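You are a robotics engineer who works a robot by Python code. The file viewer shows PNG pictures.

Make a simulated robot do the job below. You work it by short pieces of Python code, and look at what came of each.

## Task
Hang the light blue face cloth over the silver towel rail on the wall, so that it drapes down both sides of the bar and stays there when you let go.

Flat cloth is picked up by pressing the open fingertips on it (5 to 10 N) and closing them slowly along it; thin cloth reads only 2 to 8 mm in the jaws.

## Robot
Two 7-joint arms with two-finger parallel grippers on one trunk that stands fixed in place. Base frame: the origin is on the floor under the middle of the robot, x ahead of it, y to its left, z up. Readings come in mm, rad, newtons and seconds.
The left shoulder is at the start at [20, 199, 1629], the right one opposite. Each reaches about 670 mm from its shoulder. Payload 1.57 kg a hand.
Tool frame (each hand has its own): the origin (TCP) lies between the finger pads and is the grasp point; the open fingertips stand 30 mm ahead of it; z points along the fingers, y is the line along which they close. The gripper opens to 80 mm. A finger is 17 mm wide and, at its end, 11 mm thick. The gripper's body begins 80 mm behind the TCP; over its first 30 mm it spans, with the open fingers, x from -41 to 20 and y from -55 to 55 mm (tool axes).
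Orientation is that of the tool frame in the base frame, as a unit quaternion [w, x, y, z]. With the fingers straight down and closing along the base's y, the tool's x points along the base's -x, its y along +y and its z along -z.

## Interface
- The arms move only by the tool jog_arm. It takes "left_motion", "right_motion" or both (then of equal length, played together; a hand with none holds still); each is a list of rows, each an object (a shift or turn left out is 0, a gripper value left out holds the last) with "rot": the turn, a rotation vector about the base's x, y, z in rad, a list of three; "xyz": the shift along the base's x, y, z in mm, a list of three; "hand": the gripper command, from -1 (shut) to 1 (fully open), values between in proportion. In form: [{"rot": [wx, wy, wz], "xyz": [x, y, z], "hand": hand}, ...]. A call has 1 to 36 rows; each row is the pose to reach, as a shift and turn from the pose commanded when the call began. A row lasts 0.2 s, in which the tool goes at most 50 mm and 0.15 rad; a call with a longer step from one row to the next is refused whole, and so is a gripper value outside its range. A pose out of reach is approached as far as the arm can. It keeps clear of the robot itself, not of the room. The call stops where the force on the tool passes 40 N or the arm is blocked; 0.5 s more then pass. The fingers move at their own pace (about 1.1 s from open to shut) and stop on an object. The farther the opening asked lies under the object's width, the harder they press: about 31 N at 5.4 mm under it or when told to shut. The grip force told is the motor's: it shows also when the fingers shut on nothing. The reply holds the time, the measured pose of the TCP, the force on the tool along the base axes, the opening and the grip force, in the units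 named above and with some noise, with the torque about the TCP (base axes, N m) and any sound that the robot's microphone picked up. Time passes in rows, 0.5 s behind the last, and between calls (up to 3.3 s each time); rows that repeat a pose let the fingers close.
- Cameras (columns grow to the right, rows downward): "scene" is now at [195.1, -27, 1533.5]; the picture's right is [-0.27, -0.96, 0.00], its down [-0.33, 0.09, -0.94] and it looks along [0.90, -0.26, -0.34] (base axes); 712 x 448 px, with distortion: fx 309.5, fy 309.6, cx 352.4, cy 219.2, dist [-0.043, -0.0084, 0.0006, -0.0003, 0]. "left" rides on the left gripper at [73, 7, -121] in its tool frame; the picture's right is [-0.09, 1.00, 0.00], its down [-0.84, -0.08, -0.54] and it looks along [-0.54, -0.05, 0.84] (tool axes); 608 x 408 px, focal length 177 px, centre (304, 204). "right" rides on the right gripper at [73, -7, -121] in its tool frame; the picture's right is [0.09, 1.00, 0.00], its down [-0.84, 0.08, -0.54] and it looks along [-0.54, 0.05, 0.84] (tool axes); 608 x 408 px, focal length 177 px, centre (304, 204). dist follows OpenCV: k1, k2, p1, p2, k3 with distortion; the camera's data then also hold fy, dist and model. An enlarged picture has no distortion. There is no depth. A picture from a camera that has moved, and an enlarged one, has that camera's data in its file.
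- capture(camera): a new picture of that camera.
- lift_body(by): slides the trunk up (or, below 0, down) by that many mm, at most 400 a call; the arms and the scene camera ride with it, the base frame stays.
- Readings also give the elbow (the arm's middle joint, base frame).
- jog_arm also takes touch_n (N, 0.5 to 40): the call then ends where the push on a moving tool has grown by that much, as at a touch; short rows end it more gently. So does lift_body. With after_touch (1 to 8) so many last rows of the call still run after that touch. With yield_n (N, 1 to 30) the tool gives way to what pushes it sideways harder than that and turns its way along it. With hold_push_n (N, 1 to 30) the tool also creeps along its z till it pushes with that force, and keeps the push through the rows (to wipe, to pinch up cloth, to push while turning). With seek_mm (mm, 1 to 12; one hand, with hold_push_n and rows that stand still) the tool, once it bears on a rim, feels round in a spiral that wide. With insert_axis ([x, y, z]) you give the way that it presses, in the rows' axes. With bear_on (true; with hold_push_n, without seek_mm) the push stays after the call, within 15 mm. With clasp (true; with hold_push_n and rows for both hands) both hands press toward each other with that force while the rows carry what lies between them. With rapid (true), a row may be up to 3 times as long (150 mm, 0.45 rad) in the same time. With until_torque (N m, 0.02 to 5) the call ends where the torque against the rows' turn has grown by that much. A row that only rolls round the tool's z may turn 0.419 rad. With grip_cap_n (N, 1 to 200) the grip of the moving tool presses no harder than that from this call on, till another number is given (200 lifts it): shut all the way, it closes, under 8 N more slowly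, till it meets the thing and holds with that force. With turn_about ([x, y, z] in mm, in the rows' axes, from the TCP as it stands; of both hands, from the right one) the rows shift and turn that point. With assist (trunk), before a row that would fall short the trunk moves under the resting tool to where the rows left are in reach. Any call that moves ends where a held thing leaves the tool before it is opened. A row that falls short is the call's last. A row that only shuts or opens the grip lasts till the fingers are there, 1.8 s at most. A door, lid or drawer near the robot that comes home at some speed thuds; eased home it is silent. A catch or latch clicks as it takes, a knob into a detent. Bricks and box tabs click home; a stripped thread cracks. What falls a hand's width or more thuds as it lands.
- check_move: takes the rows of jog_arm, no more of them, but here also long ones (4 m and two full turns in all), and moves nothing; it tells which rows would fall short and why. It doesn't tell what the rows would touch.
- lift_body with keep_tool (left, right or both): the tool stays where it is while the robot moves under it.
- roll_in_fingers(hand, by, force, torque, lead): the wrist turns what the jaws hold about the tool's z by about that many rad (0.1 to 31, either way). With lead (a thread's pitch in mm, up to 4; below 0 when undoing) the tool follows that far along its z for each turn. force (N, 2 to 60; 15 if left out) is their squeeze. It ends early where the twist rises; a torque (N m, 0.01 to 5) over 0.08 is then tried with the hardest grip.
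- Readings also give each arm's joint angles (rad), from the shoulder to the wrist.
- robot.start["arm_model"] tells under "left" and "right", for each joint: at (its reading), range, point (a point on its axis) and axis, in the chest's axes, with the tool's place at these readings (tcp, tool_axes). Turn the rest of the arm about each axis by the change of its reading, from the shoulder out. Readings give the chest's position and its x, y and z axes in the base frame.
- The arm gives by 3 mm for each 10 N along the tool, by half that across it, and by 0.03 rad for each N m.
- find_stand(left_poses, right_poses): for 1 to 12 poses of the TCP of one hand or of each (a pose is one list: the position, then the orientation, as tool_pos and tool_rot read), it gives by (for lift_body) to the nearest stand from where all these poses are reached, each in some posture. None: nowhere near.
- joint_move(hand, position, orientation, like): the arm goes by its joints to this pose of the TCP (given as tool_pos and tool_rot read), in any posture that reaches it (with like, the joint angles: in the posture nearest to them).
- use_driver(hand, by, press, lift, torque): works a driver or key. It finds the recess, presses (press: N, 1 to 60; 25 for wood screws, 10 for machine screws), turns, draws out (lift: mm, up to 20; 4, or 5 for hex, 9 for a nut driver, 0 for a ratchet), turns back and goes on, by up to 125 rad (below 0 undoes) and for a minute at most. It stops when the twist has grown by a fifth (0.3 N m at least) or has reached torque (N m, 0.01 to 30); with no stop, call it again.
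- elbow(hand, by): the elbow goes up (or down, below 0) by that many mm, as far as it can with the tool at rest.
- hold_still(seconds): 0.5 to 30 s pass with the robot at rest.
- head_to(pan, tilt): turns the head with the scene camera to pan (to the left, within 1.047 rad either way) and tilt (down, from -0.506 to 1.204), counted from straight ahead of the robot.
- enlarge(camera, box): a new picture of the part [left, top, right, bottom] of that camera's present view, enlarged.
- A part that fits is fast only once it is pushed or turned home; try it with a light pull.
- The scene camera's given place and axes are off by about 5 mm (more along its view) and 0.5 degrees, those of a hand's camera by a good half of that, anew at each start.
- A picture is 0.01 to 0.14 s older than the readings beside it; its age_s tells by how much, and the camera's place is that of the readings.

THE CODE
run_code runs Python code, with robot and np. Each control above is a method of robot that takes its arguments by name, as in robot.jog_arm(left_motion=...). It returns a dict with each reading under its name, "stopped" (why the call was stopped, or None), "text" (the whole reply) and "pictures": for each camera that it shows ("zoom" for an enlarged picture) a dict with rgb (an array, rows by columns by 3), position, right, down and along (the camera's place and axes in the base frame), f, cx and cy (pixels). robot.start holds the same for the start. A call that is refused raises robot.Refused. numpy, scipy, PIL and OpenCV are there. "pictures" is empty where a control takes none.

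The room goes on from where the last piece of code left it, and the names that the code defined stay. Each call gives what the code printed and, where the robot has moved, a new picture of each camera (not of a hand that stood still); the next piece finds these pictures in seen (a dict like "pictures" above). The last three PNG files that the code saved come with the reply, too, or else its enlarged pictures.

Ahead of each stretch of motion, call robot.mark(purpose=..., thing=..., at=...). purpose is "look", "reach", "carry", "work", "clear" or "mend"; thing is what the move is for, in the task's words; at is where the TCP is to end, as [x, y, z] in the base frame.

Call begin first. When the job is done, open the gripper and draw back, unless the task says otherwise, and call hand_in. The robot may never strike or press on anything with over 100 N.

Request:
begin()

```text
The code runs in /workdir/runs/start0.
t: 0.0
left_tool_pos: [237.0, -43.4, 1336.5]
left_tool_rot: [0.0, 0.0, 1.0, 0.0]
left_wrist_force: [-0.2, -0.4, -0.2]
left_torque: [0.0, 0.0, 0.04]
left_width: 80.1
left_finger_force: 0.0
left_joint angles: [0.792, -0.054, -1.182, 1.751, 0.792, -2.009, 1.459]
left_elbow: [195.6, 161.1, 1468.7]
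right_tool_pos: [313.4, -378.9, 1364.0]
right_tool_rot: [0.0, -0.001, 1.0, -0.001]
right_wrist_force: [0.3, -0.1, 0.3]
right_torque: [-0.02, 0.01, 0.0]
right_width: 80.0
right_finger_force: 0.1
right_joint angles: [0.531, 1.15, -0.44, 1.663, 1.22, -1.728, 0.262]
right_elbow: [92.4, -413.5, 1546.4]
trunk travel left (down, up): [-1004.0, 236.0]
chest position: [-0.4, -0.4, 1628.9]
chest axes: [[1.0, 0.0004, 0.0], [-0.0004, 1.0, 0.0], [0.0, 0.0, 1.0]]
head pan, tilt: [-0.276, 0.351]
at 0 s; pictures: scene, right, left
```

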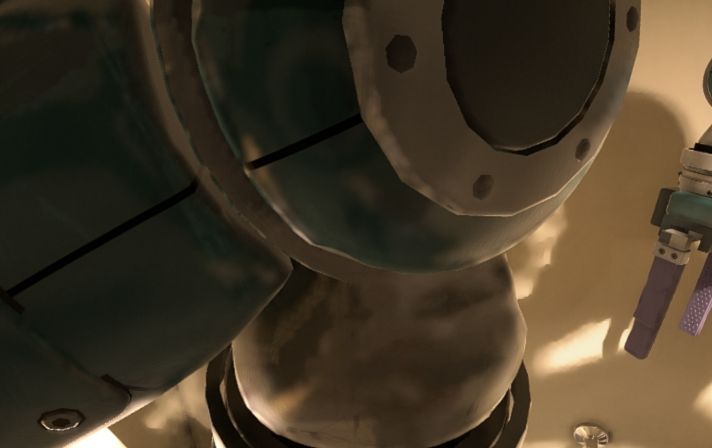

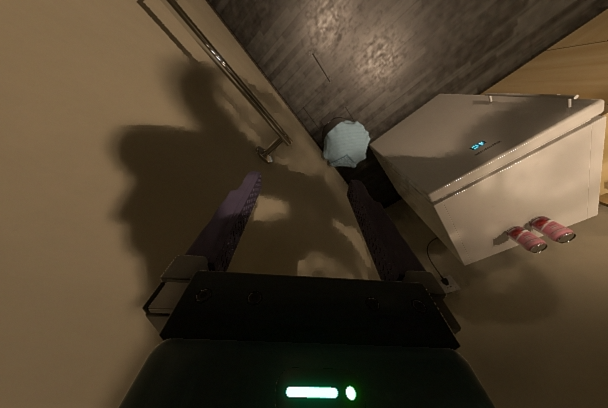

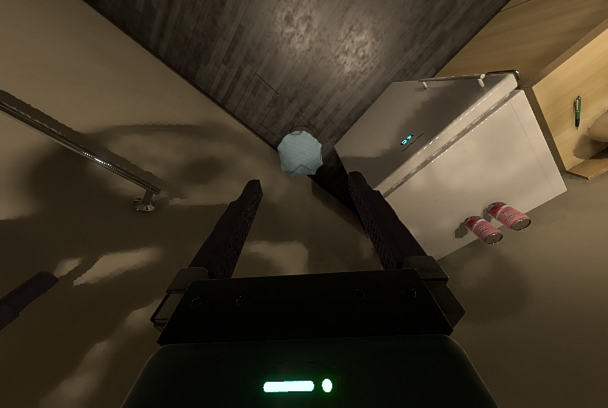

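```python
import numpy as np, json
from PIL import Image
s=robot.start
for k,v in s.items():
    if k not in('pictures','text'): print(k, v)
for c,p in s['pictures'].items():
    print(c,{k:(np.round(v,4).tolist() if k!='rgb' and not isinstance(v,str) else (v if isinstance(v,str) else v.shape)) for k,v in p.items()})
z1=robot.enlarge(camera='left',box=[250,110,350,190])
z2=robot.enlarge(camera='right',box=[295,100,395,180])
print(z1['pictures'].keys(), z1['text'])
```

```text
stopped None
t 0.0
left_tool_pos [237.0, -43.4, 1336.5]
left_tool_rot [0.0, 0.0, 1.0, 0.0]
left_wrist_force [-0.2, -0.4, -0.2]
left_torque [0.0, 0.0, 0.04]
left_width 80.1
left_finger_force 0.0
left_joint angles [0.792, -0.054, -1.182, 1.751, 0.792, -2.009, 1.459]
left_elbow [195.6, 161.1, 1468.7]
right_tool_pos [313.4, -378.9, 1364.0]
right_tool_rot [0.0, -0.001, 1.0, -0.001]
right_wrist_force [0.3, -0.1, 0.3]
right_torque [-0.02, 0.01, 0.0]
right_width 80.0
right_finger_force 0.1
right_joint angles [0.531, 1.15, -0.44, 1.663, 1.22, -1.728, 0.262]
right_elbow [92.4, -413.5, 1546.4]
trunk travel left (down, up) [-1004.0, 236.0]
chest position [-0.4, -0.4, 1628.9]
chest axes [[1.0, 0.0004, 0.0], [-0.0004, 1.0, 0.0], [0.0, 0.0, 1.0]]
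head pan, tilt [-0.276, 0.351]
arm_model {'left': {'at': [0.79203, -0.05358, -1.18194, 1.74969, 0.79186, -2.0094, 1.45944], 'range': [[-1.15192, 2.96706], [-0.40143, 2.56563], [-2.56563, 2.56563], [0.03491, 2.51327], [-2.86234, 2.86234], [-2.00713, 2.00713], [-3.00197, 3.00197]], 'point': [[20.0, 137.8, 0.0], [20.0, 198.9, 0.0], [71.0, 195.1, -50.3], [196.1, 161.9, -159.8], [222.6, 92.6, -146.5], [237.7, -42.5, -82.7], [237.7, -42.5, -137.7]], 'axis': [[0.0, -1.0, 0.0], [0.7024, 0.0, 0.7118], [-0.7107, 0.0536, 0.7014], [-0.6645, -0.3785, -0.6444], [-0.1008, 0.8997, -0.4246], [-0.9938, -0.1113, 0.0], [0.0, 0.0, 1.0]], 'slides': [False, False, False, False, False, False, False], 'tcp': [237.7, -42.5, -292.7], 'tool_axes': [[-1.0, -0.0002, 0.0], [-0.0002, 1.0, 0.0], [0.0, 0.0, -1.0]]}, 'right': {'at': [0.53093, 1.15, -0.43965, 1.66295, 1.21929, -1.72718, 0.26197], 'range': [[-1.15192, 2.96706], [-0.40143, 2.56563], [-2.56563, 2.56563], [0.03491, 2.51327], [-2.86234, 2.86234], [-2.00713, 2.00713], [-3.00197, 3.00197]], 'point': [[20.0, -137.8, 0.0], [20.0, -198.9, 0.0], [34.8, -264.4, -25.3], [95.1, -412.7, -81.0], [170.2, -418.0, -78.9], [313.4, -379.3, -55.7], [313.4, -379.4, -110.7]], 'axis': [[0.0, -1.0, 0.0], [-0.8623, 0.0, -0.5064], [0.2068, -0.9128, -0.3522], [-0.0513, -0.3696, 0.9278], [0.9539, 0.2571, 0.1551], [0.2601, -0.9656, 0.0008], [-0.0004, -0.0009, -1.0]], 'slides': [False, False, False, False, False, False, False], 'tcp': [313.3, -379.5, -265.7], 'tool_axes': [[-1.0, -0.0012, 0.0004], [-0.0012, 1.0, -0.0009], [-0.0004, -0.0009, -1.0]]}}
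scene {'position': [195.1, -27.0, 1533.5], 'right': [-0.272, -0.9623, 0.0], 'down': [-0.33, 0.0933, -0.9394], 'along': [0.904, -0.2555, -0.3429], 'f': 309.5, 'cx': 352.4, 'cy': 219.2, 'fy': 309.6, 'dist': [-0.043, -0.0084, 0.0006, -0.0003, 0.0], 'model': 'radial', 'age_s': 0.02, 'rgb': (448, 712, 3)}
right {'position': [240.1, -386.2, 1485.5], 'right': [-0.0954, 0.9954, 0.0], 'down': [0.8373, 0.0803, 0.5408], 'along': [0.5383, 0.0517, -0.8412], 'f': 177.4, 'cx': 304.0, 'cy': 204.0, 'age_s': 0.031, 'rgb': (408, 608, 3)}
left {'position': [164.3, -35.3, 1458.5], 'right': [0.0901, 0.9959, -0.0013], 'down': [0.8369, -0.075, 0.5421], 'along': [0.5398, -0.05, -0.8403], 'f': 177.4, 'cx': 304.0, 'cy': 204.0, 'age_s': 0.03, 'rgb': (408, 608, 3)}
dict_keys(['zoom']) 5.10 times; it has an f, cx and cy of its own
at 0 s; pictures: 002_zoom.png, 003_zoom.png
```

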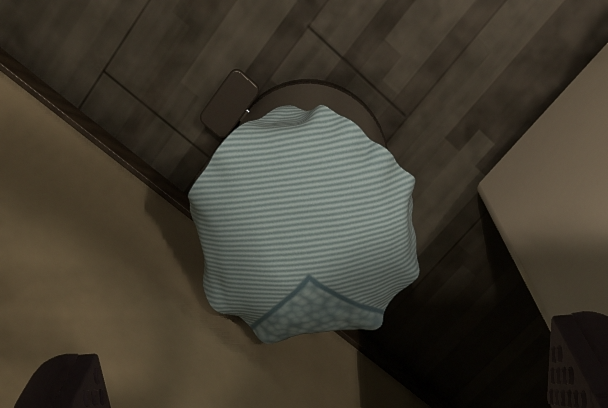

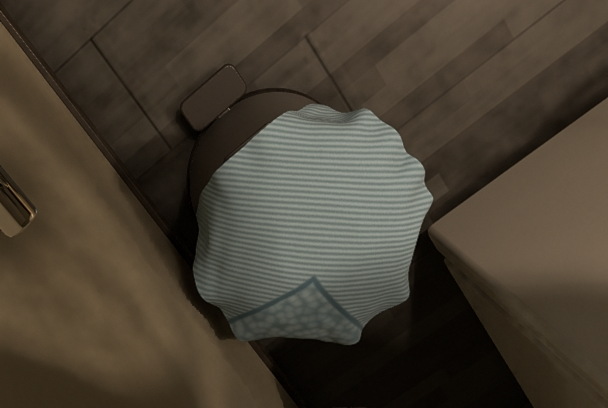

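```python
import cv2
def ray(p,u,v):
    f=p['f']; fy=p.get('fy',f)
    x=(u-p['cx'])/f; y=(v-p['cy'])/fy
    if p.get('dist') is not None and np.any(p['dist']):
        K=np.array([[f,0,p['cx']],[0,fy,p['cy']],[0,0,1]])
        x,y=cv2.undistortPoints(np.array([[[u,v]]],float),K,np.array(p['dist']))[0,0]
    d=np.array(p['along'])+x*np.array(p['right'])+y*np.array(p['down'])
    return np.array(p['position'],float),d/np.linalg.norm(d)
def tri(obs):
    A=np.zeros((3,3));b=np.zeros(3);R=[]
    for p,u,v in obs:
        o,d=ray(p,u,v);M=np.eye(3)-np.outer(d,d);A+=M;b+=M@o;R.append((o,M))
    X=np.linalg.solve(A,b)
    return X.round(1),[round(float(np.linalg.norm(M@(X-o))),1) for o,M in R]
def proj(p,X):
    d=np.array(X,float)-np.array(p['position']);z=d@np.array(p['along'])
    x=d@np.array(p['right'])/z;y=d@np.array(p['down'])/z
    if p.get('dist') is not None and np.any(p['dist']):
        k1,k2,p1,p2,k3=p['dist'];r=x*x+y*y;c=1+k1*r+k2*r*r+k3*r**3
        x,y=x*c+2*p1*x*y+p2*(r+2*x*x),y*c+p1*(r+2*y*y)+2*p2*x*y
    return np.array([p['cx']+p['f']*x,p['cy']+p.get('fy',p['f'])*y])
def onz(p,u,v,z):
    o,d=ray(p,u,v);return (o+d*(z-o[2])/d[2]).round(1)
L1=z1['pictures']['zoom'];R1=z2['pictures']['zoom']
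print({k:v for k,v in L1.items() if k!='rgb'})
print('corner',tri([(L1,309,275),(R1,314,277)]))
print('foldL',tri([(L1,252,328),(R1,229,322)]))
print('foldR',tri([(L1,383,312),(R1,363,328)]))
print('pedal',tri([(L1,229,102),(R1,212,97)]))
print('floor T',tri([(L1,309,26),(R1,306,36)]))
print('floor T2',tri([(L1,104,71),(R1,92,39)]))
print('fridge corner',tri([(L1,478,187),(R1,429,230)]))
z3=robot.enlarge(camera='left',box=[0,80,200,230]);L2=z3['pictures']['zoom']
z4=robot.enlarge(camera='right',box=[120,0,330,180]);R2=z4['pictures']['zoom']
z5=robot.enlarge(camera='scene',box=[532,328,712,448]);S2=z5['pictures']['zoom']
```

```text
{'position': array([ 164.3,  -35.3, 1458.5]), 'right': array([ 0.0901,  0.9959, -0.0013]), 'down': array([ 0.8369, -0.075 ,  0.5421]), 'along': array([ 0.5398, -0.05  , -0.8403]), 'f': 905.0, 'cx': 324.4, 'cy': 479.4, 'age_s': 0.03}
corner (array([547.8, -90.4, 399.6]), [0.6, 0.6])
foldL (array([ 629. , -174.3,  354.6]), [0.8, 0.8])
foldR (array([617.7,  -2.6, 363.8]), [1.3, 1.3])
pedal (array([ 404.6, -199.7,   42.2]), [0.5, 0.5])
floor T (array([317.9, -74. ,   8.7]), [1.6, 1.6])
floor T2 (array([ 349.8, -379.6,   15.7]), [1.0, 1.0])
fridge corner (array([554.9, 161.4,  62.1]), [0.8, 0.8])
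at 0 s; pictures: 004_zoom.png, 005_zoom.png, 006_zoom.png
```

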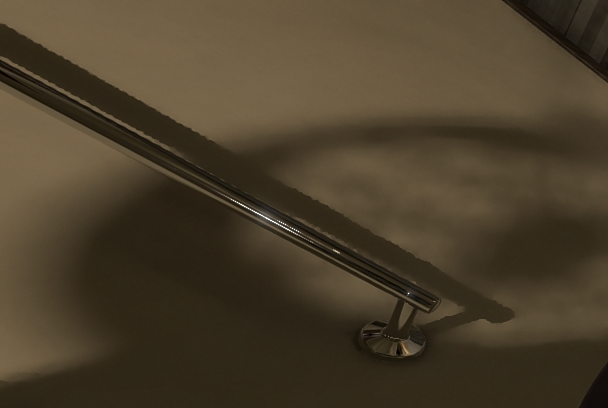

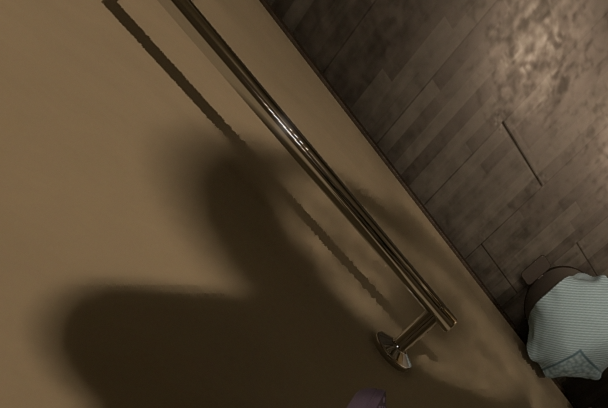

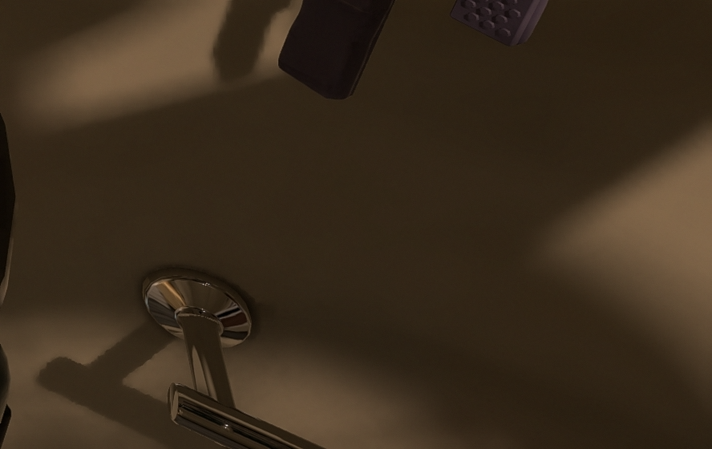

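```python
print('end',tri([(L2,436,305),(R2,451,326),(S2,173,402)]))
print('rose',tri([(L2,392,341),(R2,392,351),(S2,198,307)]))
print('junction',tri([(L2,410,294),(R2,437,311)]))
def plane(p,a,b):
    o,d1=ray(p,*a);_,d2=ray(p,*b);n=np.cross(d1,d2);return o,n/np.linalg.norm(n)
o1,n1=plane(L2,(0,72),(436,305));o2,n2=plane(R2,(181,0),(451,326))
d=np.cross(n1,n2);d/=np.linalg.norm(d);print(d)
E,_=tri([(L2,436,305),(R2,451,326),(S2,173,402)])
print(onz(L2,0,72,E[2]),onz(R2,181,0,E[2]))
# skirting / floor line
print(onz(L1,0,47,0),onz(L1,190,200,0),onz(R2,268,0,0),onz(R1,8,10,0))
for nm,p in(('l',s['pictures']['left']),('r',s['pictures']['right'])):
    im=(255*(p['rgb']/255.)**0.6).astype(np.uint8)
    Image.fromarray(im).resize((1216,816),Image.LANCZOS).save(nm+'.png')
```

```text
end (array([ 349.5, -408.1, 1070.5]), [5.2, 3.2, 7.8])
rose (array([ 380.8, -467.3, 1072.1]), [5.4, 3.8, 8.0])
junction (array([ 330.7, -422.4, 1078.1]), [0.6, 0.6])
[ 0.71786307  0.69597428 -0.01710028]
[ 138.8 -621.1 1070.5] [ 140.1 -609.8 1070.5]
[ 307.2 -527.9    0. ] [ 552.3 -288.3    0. ] [-139. -968.   -0.] [ 325.2 -502.3    0. ]
at 0 s; pictures: l.png, r.png
```

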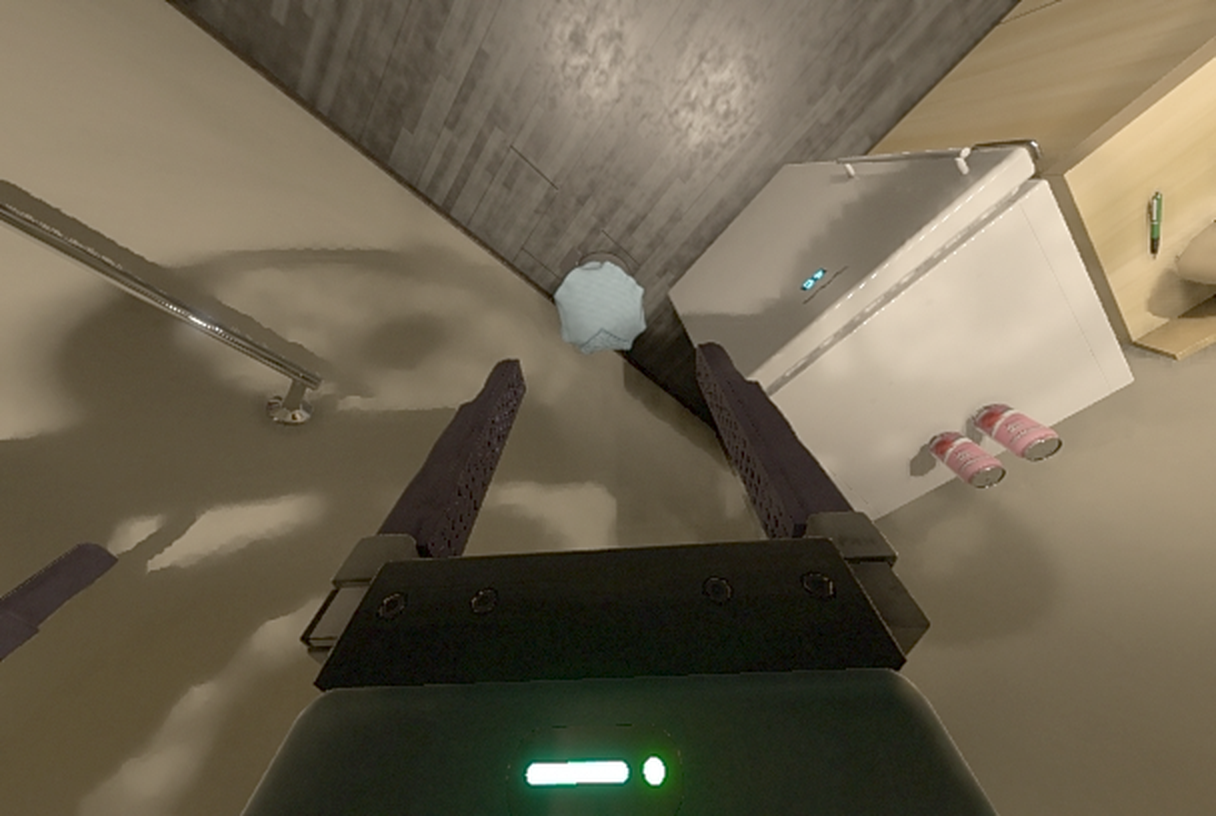

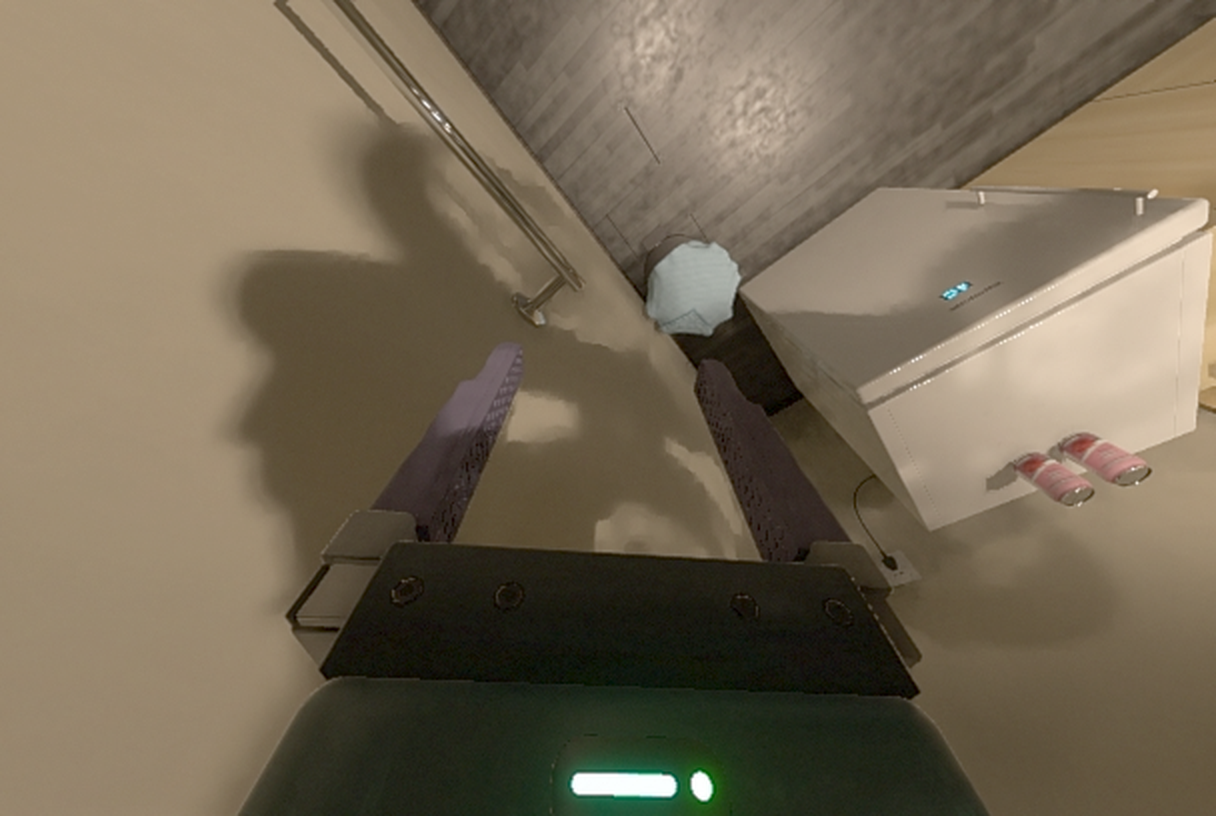

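```python
from scipy.spatial.transform import Rotation as Rot, Slerp
L0=s['pictures']['left'];R0=s['pictures']['right']
print('fridge top near corner',tri([(L0,748/2,378/2),(R0,860/2,388/2)]))
print('fridge top far corner',tri([(L0,1026/2,148/2),(R0,1203/2,200/2)]))
print('fridge bottom far',tri([(L0,785/2,165/2),(R0,877/2,188/2)]))
print('handle',tri([(L0,965/2,153/2),(R0,1153/2,193/2)]))
print('back corner',tri([(L0,1134/2,380/2),(R0,1196/2,428/2)]))
for uv in [(200,195),(240,150),(285,112)]: print('edge',onz(R1,*uv,380))
for uv in [(190,195),(215,150),(245,122),(290,106),(322,106),(385,150),(415,180),(418,275),(383,325),(262,342),(212,310)]: print('outline',onz(L1,*uv,370))
def lin(d,rot=(0,0,0),n=10,hand=None):
    rows=[]
    for i in range(1,n+1):
        t=i/n; a=t*t*(3-2*t)
        r={'xyz':(np.array(d,float)*a).tolist(),'rot':(np.array(rot,float)*a).tolist()}
        if hand is not None:r['hand']=hand
        rows.append(r)
    return rows
print(robot.check_move(left_motion=lin([-50,250,-20]),right_motion=lin([80,240,0]))['text'])
print(robot.find_stand(right_poses=[[420,-120,420,0,0,1,0],[420,-120,520,0,0,1,0]])['text'])
```

```text
fridge top near corner (array([589.5, 253.6, 737. ]), [12.9, 12.9])
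fridge top far corner (array([178.7, 559. , 832.4]), [2.2, 2.2])
fridge bottom far (array([176. , 552.8,  26.3]), [2.0, 2.0])
handle (array([176.9, 482.2, 823.9]), [2.4, 2.4])
back corner (array([568.7, 921. , 865.9]), [2.0, 2.0])
edge [ 470.3 -240.2  380. ]
edge [ 417.1 -202.5  380. ]
edge [ 373.  -159.6  380. ]
outline [ 448.1 -223.1  370. ]
outline [ 399.6 -185.4  370. ]
outline [ 372.2 -146.6  370. ]
outline [359.8 -93.5 370. ]
outline [363.  -57.5 370. ]
outline [417.3  10.8 370. ]
outline [454.6  44.2 370. ]
outline [571.4  43.8 370. ]
outline [634.4  -3.5 370. ]
outline [ 644.  -161.9  370. ]
outline [ 594.3 -219.9  370. ]
left hand would fall short: row 2, 3, 4, 5, 6, 7, 8, 9, 10 (row 2: the arm would meet the robot's body; short by 10.0 mm and 0.0 rad; another posture of the arm reaches the last pose; with assist the robot looks for a place from which the rows are in reach)
by: None
at 0 s; pictures: scene
```

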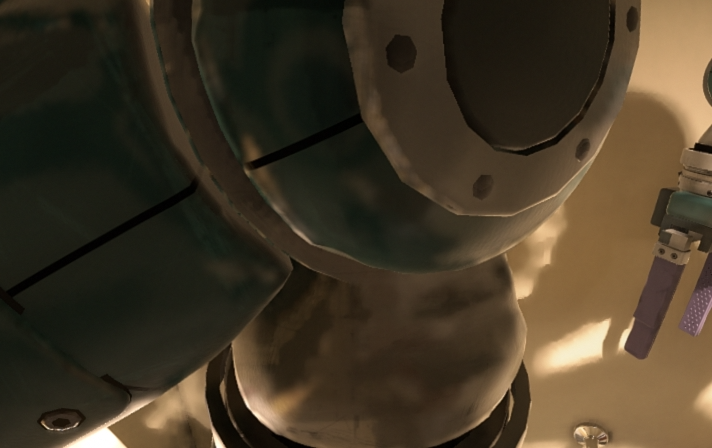

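```python
from scipy.optimize import least_squares
AM=s['arm_model']
def fk(h,q):
    m=AM[h];R=np.eye(3);t=np.zeros(3);pts=[]
    for i in range(7):
        p=np.array(m['point'][i]);a=np.array(m['axis'][i]);a=a/np.linalg.norm(a)
        pts.append(R@p+t)
        Ri=Rot.from_rotvec(a*(q[i]-m['at'][i])).as_matrix()
        t=R@(p-Ri@p)+t;R=R@Ri
    return R@np.array(m['tcp'])+t,R@np.array(m['tool_axes']).T,np.array(pts)
def ik(h,P,Rm,q0):
    rg=np.array(AM[h]['range']);q0=np.clip(q0,rg[:,0]+1e-3,rg[:,1]-1e-3)
    def f(q):
        p,R,_=fk(h,q);return np.r_[(p-P)/100,Rot.from_matrix(R@Rm.T).as_rotvec()*2,0.01*(q-q0)]
    r=least_squares(f,q0,bounds=(rg[:,0],rg[:,1]));return r.x,np.linalg.norm(r.fun[:6])
def q2R(q):return Rot.from_quat([q[1],q[2],q[3],q[0]])
def R2q(R):x,y,z,w=R.as_quat();return [w,x,y,z]
for P in ([420,-120,1270],[400,-120,1300],[450,-120,1350]):
    print(P,robot.find_stand(right_poses=[P+[0,0,1,0]])['text'])
for d in ([0,200,-80],[-20,200,-150],[0,220,-40],[-50,220,-200],[20,200,0]):
    r=robot.check_move(left_motion=lin(d));print(d,r['text'])
print({k:v for k,v in r.items() if k!='pictures'})
```

```text
[420, -120, 1270] by: -100.0
[400, -120, 1300] by: -100.0
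[450, -120, 1350] by: -100.0
[0, 200, -80] every row is in reach
[-20, 200, -150] every row is in reach
[0, 220, -40] every row is in reach
[-50, 220, -200] every row is in reach
[20, 200, 0] every row is in reach
{'stopped': None, 'text': 'every row is in reach', 'every row is in reach': ''}
at 0 s; pictures: scene
```

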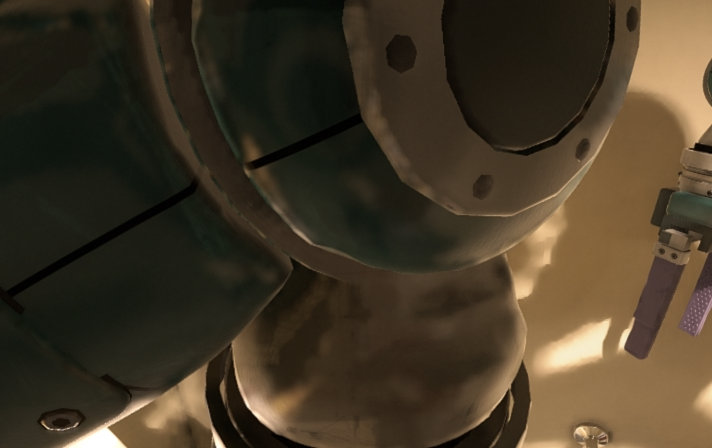

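```python
lm=lin([0,210,-50],n=9);rm=lin([37,159,0],n=9)
print(robot.check_move(left_motion=lm,right_motion=rm)['text'])
robot.mark(purpose='reach',thing='light blue face cloth',at=[350,-220,1364])
r=robot.jog_arm(left_motion=lm,right_motion=rm);print(r['text'])
r=robot.head_to(pan=-0.3,tilt=1.0);print(r['text'])
```

```text
every row is in reach
t: 2.2
left_tool_pos: [237.6, 168.5, 1286.1]
left_tool_rot: [0.0, 0.0, 1.0, -0.001]
left_wrist_force: [-0.5, -0.6, 0.0]
left_torque: [-0.01, 0.06, -0.06]
left_width: 80.1
left_finger_force: 0.0
left_joint angles: [0.859, 0.904, -1.384, 2.194, 1.0, -1.51, 1.265]
left_elbow: [149.4, 371.2, 1522.3]
right_tool_pos: [350.2, -219.6, 1364.3]
right_tool_rot: [0.0, -0.001, 1.0, -0.001]
right_wrist_force: [1.0, 0.2, 0.8]
right_torque: [0.01, -0.01, -0.02]
right_width: 80.0
right_finger_force: 0.0
right_joint angles: [0.932, 0.782, -0.909, 1.744, 1.157, -1.808, 0.763]
right_elbow: [178.9, -355.9, 1532.6]
left joints allow a turn about the tool's z of: [4.538, -2.094]
right joints allow a turn about the tool's z of: [2.269, -3.84]
trunk travel left (down, up): [-1004.0, 236.0]
chest position: [-0.4, -0.4, 1629.2]
chest axes: [[1.0, 0.0, 0.0], [0.0, 1.0, 0.0], [0.0, 0.0, 1.0]]
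head pan, tilt: [-0.276, 0.351]
t: 3.7
left_tool_pos: [237.8, 168.1, 1286.3]
left_tool_rot: [0.0, 0.0, 1.0, 0.0]
left_wrist_force: [-0.3, 0.3, -0.4]
left_torque: [-0.01, -0.03, -0.03]
left_width: 80.1
left_finger_force: 0.1
left_joint angles: [0.86, 0.901, -1.384, 2.192, 1.0, -1.513, 1.267]
left_elbow: [149.4, 371.2, 1522.3]
right_tool_pos: [350.2, -219.8, 1364.3]
right_tool_rot: [0.0, -0.001, 1.0, -0.001]
right_wrist_force: [0.7, -0.5, -0.1]
right_torque: [-0.01, 0.02, -0.01]
right_width: 80.0
right_finger_force: 0.1
right_joint angles: [0.93, 0.782, -0.908, 1.744, 1.159, -1.806, 0.761]
right_elbow: [179.4, -352.1, 1535.9]
trunk travel left (down, up): [-1004.0, 236.0]
chest position: [-0.4, -0.4, 1629.2]
chest axes: [[1.0, 0.0, 0.0], [0.0, 1.0, 0.0], [0.0, 0.0, 1.0]]
head pan, tilt: [-0.302, 0.998]
at 4 s; pictures: scene, right, left
```

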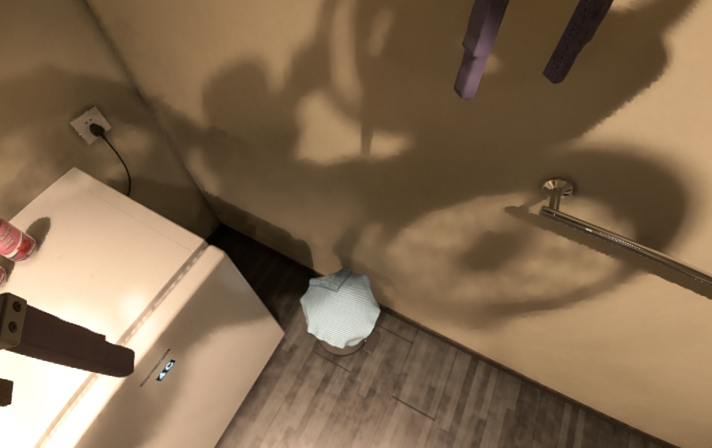

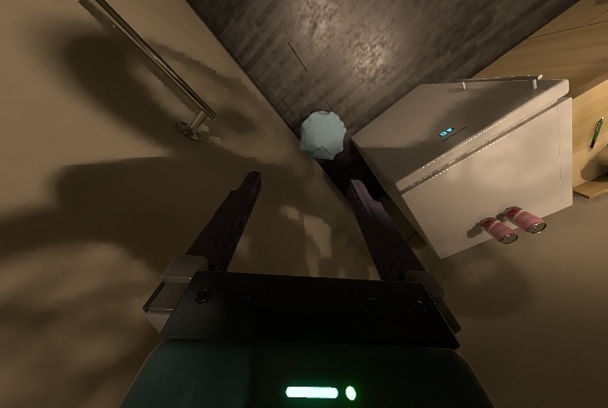

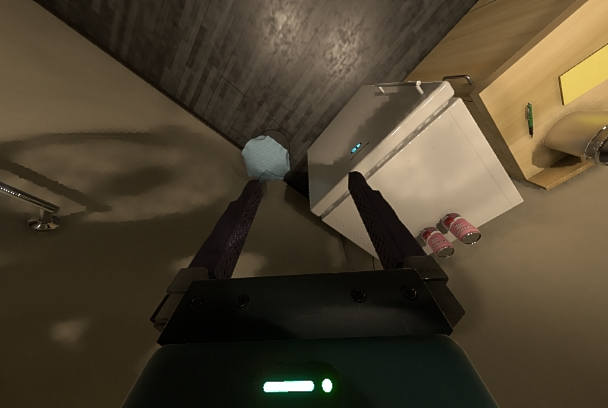

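```python
Sa,Ra,La=seen['scene'],seen['right'],seen['left']
print(Sa['position'])
L3=robot.enlarge(camera='left',box=[360,60,480,140])['pictures']['zoom']
R3=robot.enlarge(camera='right',box=[155,85,245,145])['pictures']['zoom']
S3=robot.enlarge(camera='scene',box=[520,165,712,305])['pictures']['zoom']
```

```text
[ 169.5  -21.7 1476.1]
at 4 s; pictures: 023_zoom.png, 024_zoom.png, 025_zoom.png
```

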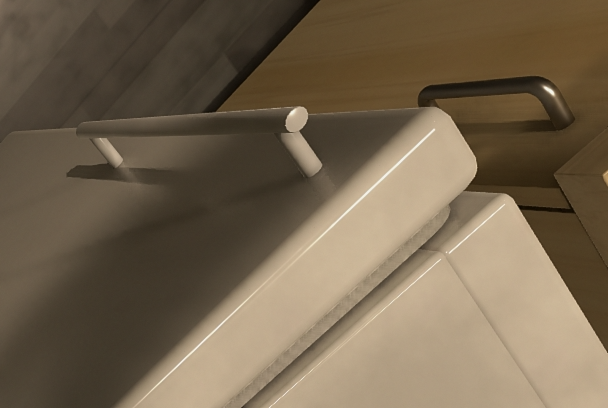

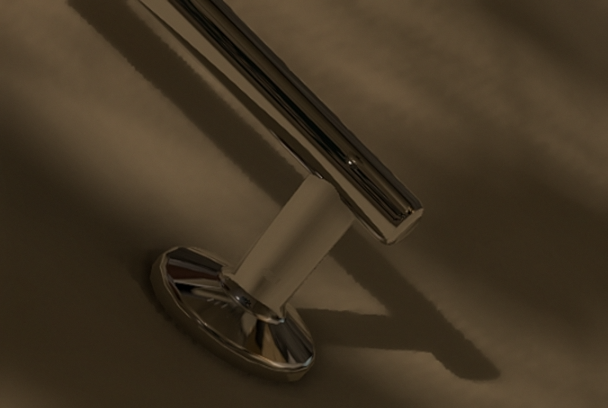

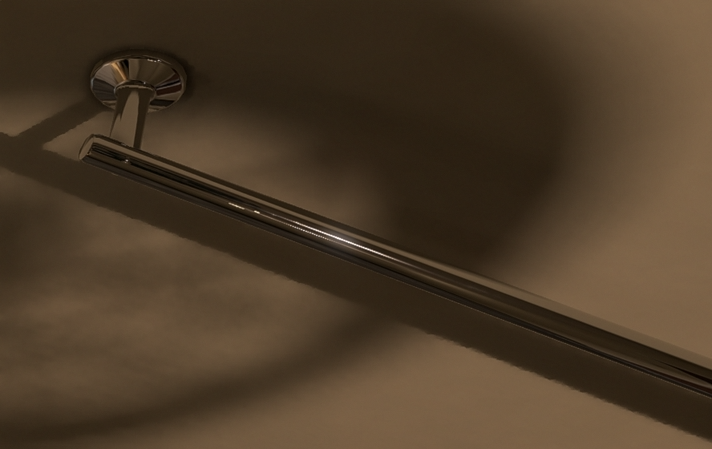

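```python
print('handle top',tri([(L0,965/2,153/2),(R0,1153/2,193/2),(L3,296,119)]))
print('end',tri([(L2,436,305),(R2,451,326),(R3,405,226),(La,57,210)]), tri([(L2,436,305),(R2,451,326),(R3,405,226),(S3,86,148)]))
print('rose',tri([(L2,392,341),(R2,392,351),(R3,232,315),(La,43,224)]),tri([(L2,392,341),(R2,392,351),(R3,232,315),(S3,139,81)]))
print('R only',tri([(R2,451,326),(R3,405,226)]),tri([(R2,392,351),(R3,232,315)]))
for z in (1070,1078):
    print(z,onz(L2,0,72,z),onz(R2,181,0,z),onz(Ra,92,0,z),onz(S3,711,378,z),onz(S3,86,148,z),onz(R3,405,226,z))
print('fridge top corner',tri([(Sa,222,250),(Ra,397,183),(La,310,211),(R0,430,194)]))
```

```text
handle top (array([177.7, 487.1, 819.7]), [1.7, 3.5, 2.1])
end (array([ 345.3, -408.7, 1074.4]), [0.8, 0.4, 1.9, 1.1]) (array([ 348. , -409.9, 1065.3]), [5.7, 1.2, 2.6, 7.2])
rose (array([ 376. , -466.4, 1079.1]), [0.4, 1.4, 1.9, 0.6]) (array([ 380. , -470.1, 1066.7]), [6.7, 1.5, 3.0, 8.4])
R only (array([ 346.3, -408.5, 1074. ]), [1.0, 1.0]) (array([ 377.4, -467.7, 1075.4]), [1.5, 1.5])
1070 [ 138.8 -621.8 1070. ] [ 139.9 -610.1 1070. ] [ 191.2 -575.8 1070. ] [ 144.7 -596.2 1070. ] [ 344.7 -395.8 1070. ] [ 348.  -410.6 1070. ]
1078 [ 139.3 -609.8 1078. ] [ 141.9 -605.8 1078. ] [ 192.9 -569.1 1078. ] [ 145.2 -584.9 1078. ] [ 341.2 -388.5 1078. ] [ 346.6 -407.  1078. ]
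fridge top corner (array([551.4, 162.3, 857.8]), [5.7, 1.1, 0.7, 6.4])
at 4 s; pictures: none, as the robot has not moved
```

```python
def brief(r,h='right'):
    print('stopped',r['stopped'],'t',r['t']);
    for k in ('tool_pos','tool_rot','wrist_force','width','finger_force','joint angles','elbow'): print(' ',k,r.get(h+'_'+k))
    print('  chest',r.get('chest position'))
robot.mark(purpose='reach',thing='light blue face cloth',at=[350,-220,564])
r=robot.lift_body(by=-400);brief(r);print(r['left_elbow'])
if r['stopped'] is None:
    r=robot.lift_body(by=-400);print(r['text'])
```

```text
stopped None t 9.4
  tool_pos [349.9, -219.7, 964.2]
  tool_rot [0.0, -0.001, 1.0, -0.001]
  wrist_force [-0.5, -0.6, 1.1]
  width 80.0
  finger_force 0.0
  joint angles [0.93, 0.782, -0.906, 1.744, 1.157, -1.808, 0.759]
  elbow [175.7, -354.0, 1133.9]
  chest [-1.0, 0.5, 1231.0]
[146.6, 369.7, 1120.2]
t: 15.1
left_tool_pos: [236.4, 166.3, 486.2]
left_tool_rot: [0.0, 0.0, 1.0, 0.0]
left_wrist_force: [0.3, -0.7, 0.1]
left_torque: [0.02, -0.01, -0.02]
left_width: 80.1
left_finger_force: 0.2
left_joint angles: [0.834, 0.899, -1.354, 2.194, 0.993, -1.527, 1.258]
left_elbow: [150.7, 371.8, 721.2]
right_tool_pos: [351.4, -220.9, 563.5]
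right_tool_rot: [0.0, -0.001, 1.0, -0.001]
right_wrist_force: [-0.4, 0.5, 0.4]
right_torque: [0.01, 0.0, 0.0]
right_width: 80.0
right_finger_force: 0.1
right_joint angles: [0.93, 0.784, -0.906, 1.744, 1.159, -1.808, 0.761]
right_elbow: [176.4, -353.3, 732.9]
trunk travel left (down, up): [-204.0, 1036.0]
chest position: [0.3, -1.6, 830.4]
chest axes: [[1.0, 0.0, 0.0], [0.0, 1.0, 0.0], [0.0, 0.0, 1.0]]
head pan, tilt: [-0.302, 1.0]
at 15 s; pictures: scene, right, left
```

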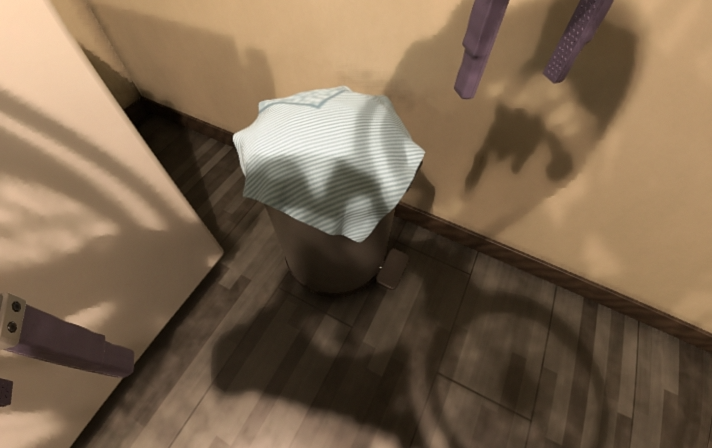

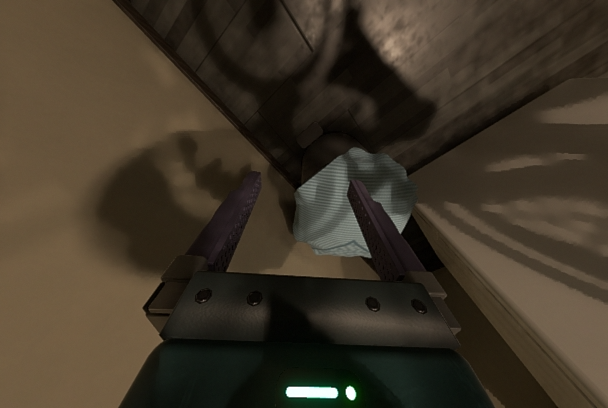

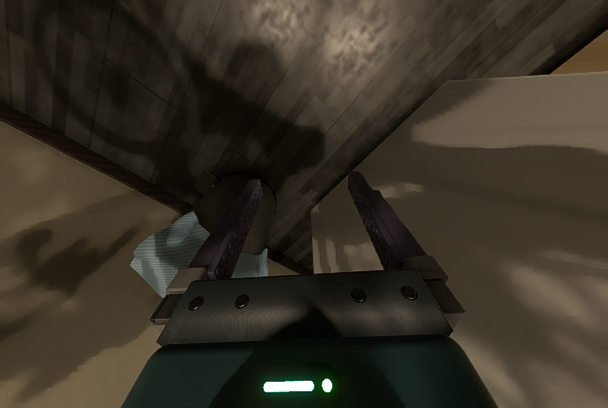

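```python
Sb,Rb,Lb=seen['scene'],seen['right'],seen['left']
def sv(p,nm,g=0.65,k=1):
    im=Image.fromarray((255*(p['rgb']/255.)**g).astype(np.uint8))
    if k!=1: im=im.resize((int(im.width*k),int(im.height*k)),Image.LANCZOS)
    im.save(nm)
S4=robot.enlarge(camera='scene',box=[210,75,450,300])['pictures']['zoom']
R4=robot.enlarge(camera='right',box=[270,115,440,265])['pictures']['zoom']
L4=robot.enlarge(camera='left',box=[110,160,290,305])['pictures']['zoom']
sv(S4,'a.png',0.8,2);sv(R4,'b.png',0.6,2);sv(L4,'c.png',0.55,2)
```

```text
at 15 s; pictures: a.png, b.png, c.png
```

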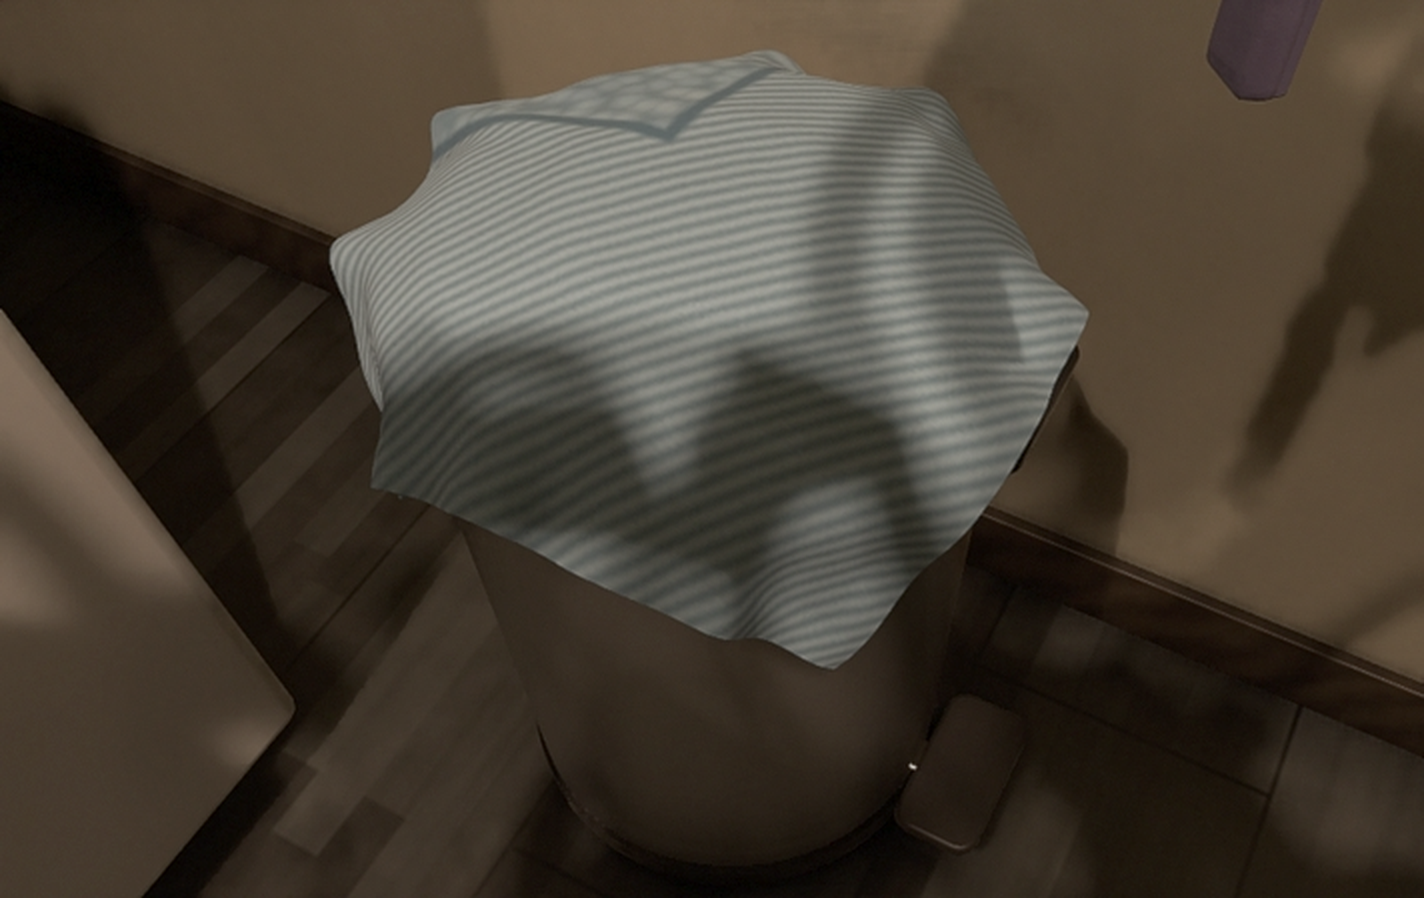

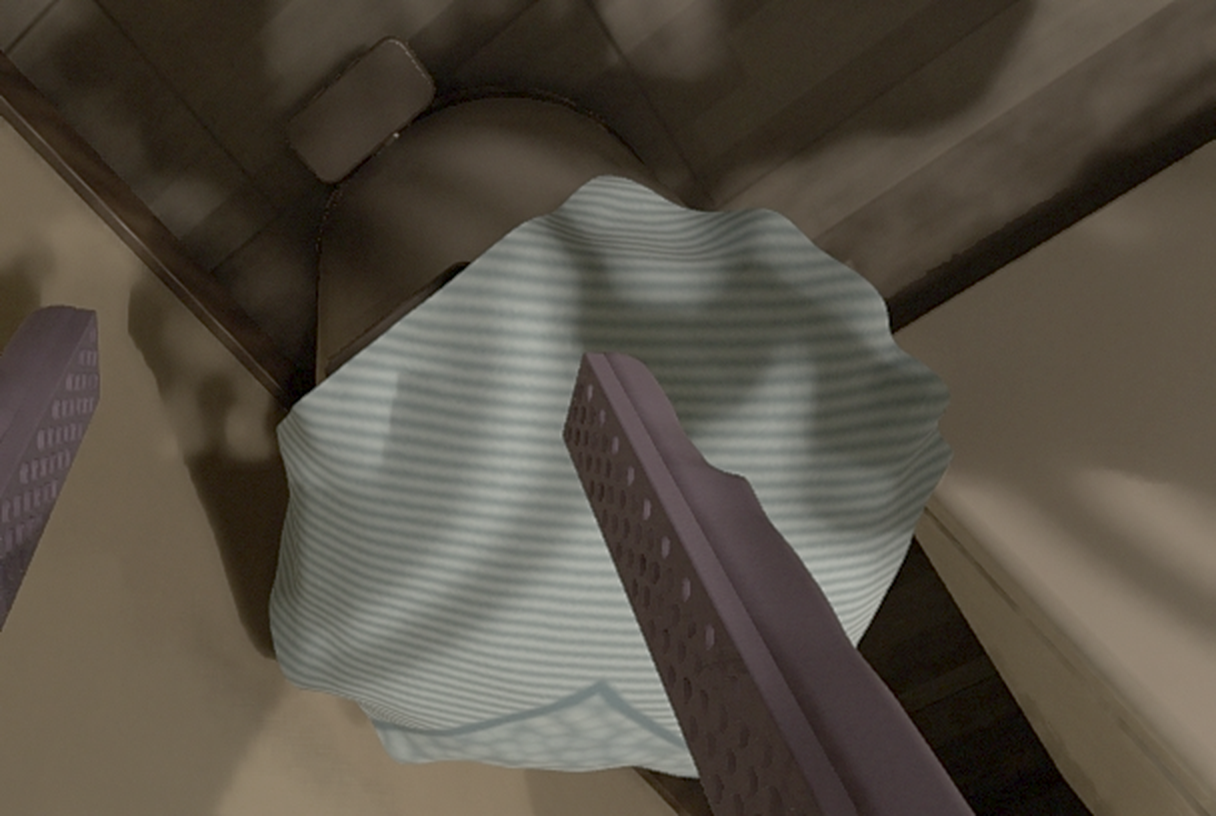

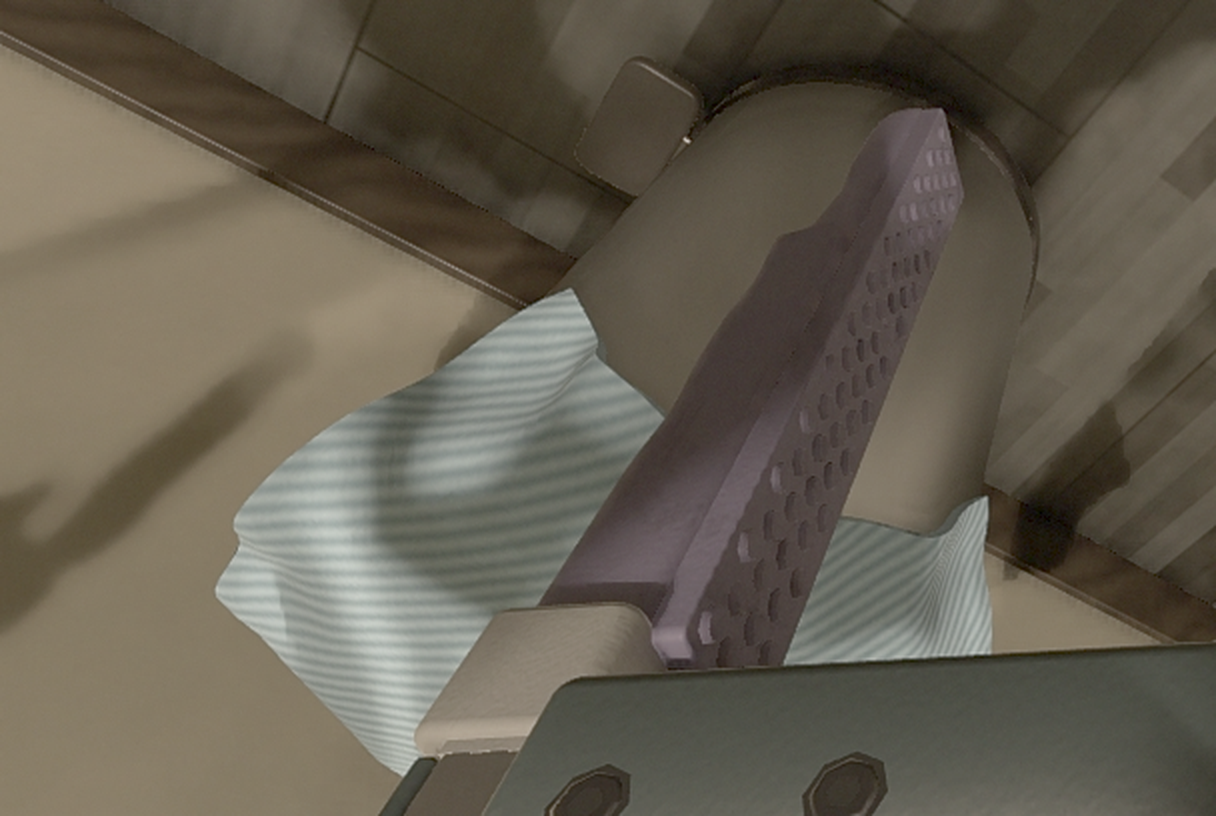

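```python
def T2(*a): return tri([(p,u/2,v/2) for p,u,v in a])
print('folded corner',T2((S4,670,142),(R4,602,680)),tri([(R4,301,340),(L1,309,275),(R1,314,277)]))
print('near corner',T2((S4,835,668),(L4,571,289)))
print('near corner 3',T2((S4,835,668),(L4,571,289),(R4,603,177)))
print('right pt',T2((S4,1088,314),(R4,278,428),(L4,217,592)),T2((R4,278,428),(L4,217,592)))
print('shadow tip',T2((S4,1024,362),(R4,398,372)))
print('shadow V',T2((S4,660,497),(R4,795,345)))
print('shadow top',T2((S4,840,478),(R4,668,303),(L4,430,490)))
print('pedal glint',T2((S4,912,767),(R4,396,135),(L4,687,141)),T2((R4,396,135),(L4,687,141)))
print('left pt',T2((S4,373,486),(R4,948,400)))
print('rim',T2((S4,1016,472),(R4,464,263)),T2((S4,1078,350),(R4,330,365)))
# base circle
P=np.array([onz(R4,u/2,v/2,8)[:2] for u,v in[(320,225),(440,102),(510,90),(570,100)]]+[onz(L4,u/2,v/2,8)[:2] for u,v in[(760,78),(830,66),(900,78),(1000,145),(1038,230)]])
A=np.c_[2*P,np.ones(len(P))];c=np.linalg.lstsq(A,(P**2).sum(1),rcond=None)[0];print('base',c[:2],np.sqrt(c[2]+c[0]**2+c[1]**2))
```

```text
folded corner (array([555.6, -87.2, 383.1]), [4.2, 4.2]) (array([548.8, -90.3, 396.5]), [0.4, 0.8, 0.8])
near corner (array([373.6, -97.3, 277.8]), [1.1, 1.1])
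near corner 3 (array([ 378.1, -101.3,  270.6]), [2.9, 1.8, 1.4])
right pt (array([ 457.6, -229.4,  351.8]), [10.0, 9.2, 6.7]) (array([ 458.7, -233. ,  356.6]), [5.9, 5.9])
shadow tip (array([ 437.9, -187.8,  349.2]), [2.3, 2.3])
shadow V (array([407.9, -46.4, 361.8]), [1.9, 1.9])
shadow top (array([ 391.1, -101.7,  372.2]), [2.3, 3.2, 0.9])
pedal glint (array([ 421.9, -170.1,   36.7]), [4.7, 2.5, 2.4]) (array([ 422. , -172.6,   37.4]), [0.2, 0.2])
left pt (array([440.4,  38.9, 347.5]), [8.1, 8.1])
rim (array([ 395.3, -168.3,  343.1]), [1.5, 1.5]) (array([ 442.1, -213.4,  341.8]), [1.2, 1.2])
base [516.39864539 -92.42115074] 124.83102554570425
at 15 s; pictures: none, as the robot has not moved
```

```python
S5=robot.enlarge(camera='scene',box=[285,150,435,255])['pictures']['zoom']
R5=robot.enlarge(camera='right',box=[305,135,407,203])['pictures']['zoom']
L5=robot.enlarge(camera='left',box=[122,200,230,280])['pictures']['zoom']
sv(S5,'a.png',0.7,2);sv(R5,'b.png',0.55,2);sv(L5,'c.png',0.55,2)
for p in (S5,R5,L5):print(p['position'])
```

```text
[169.5 -21.7 676.5]
[ 277.7 -227.3  686.6]
[165.7 175.1 609. ]
at 15 s; pictures: a.png, b.png, c.png
```

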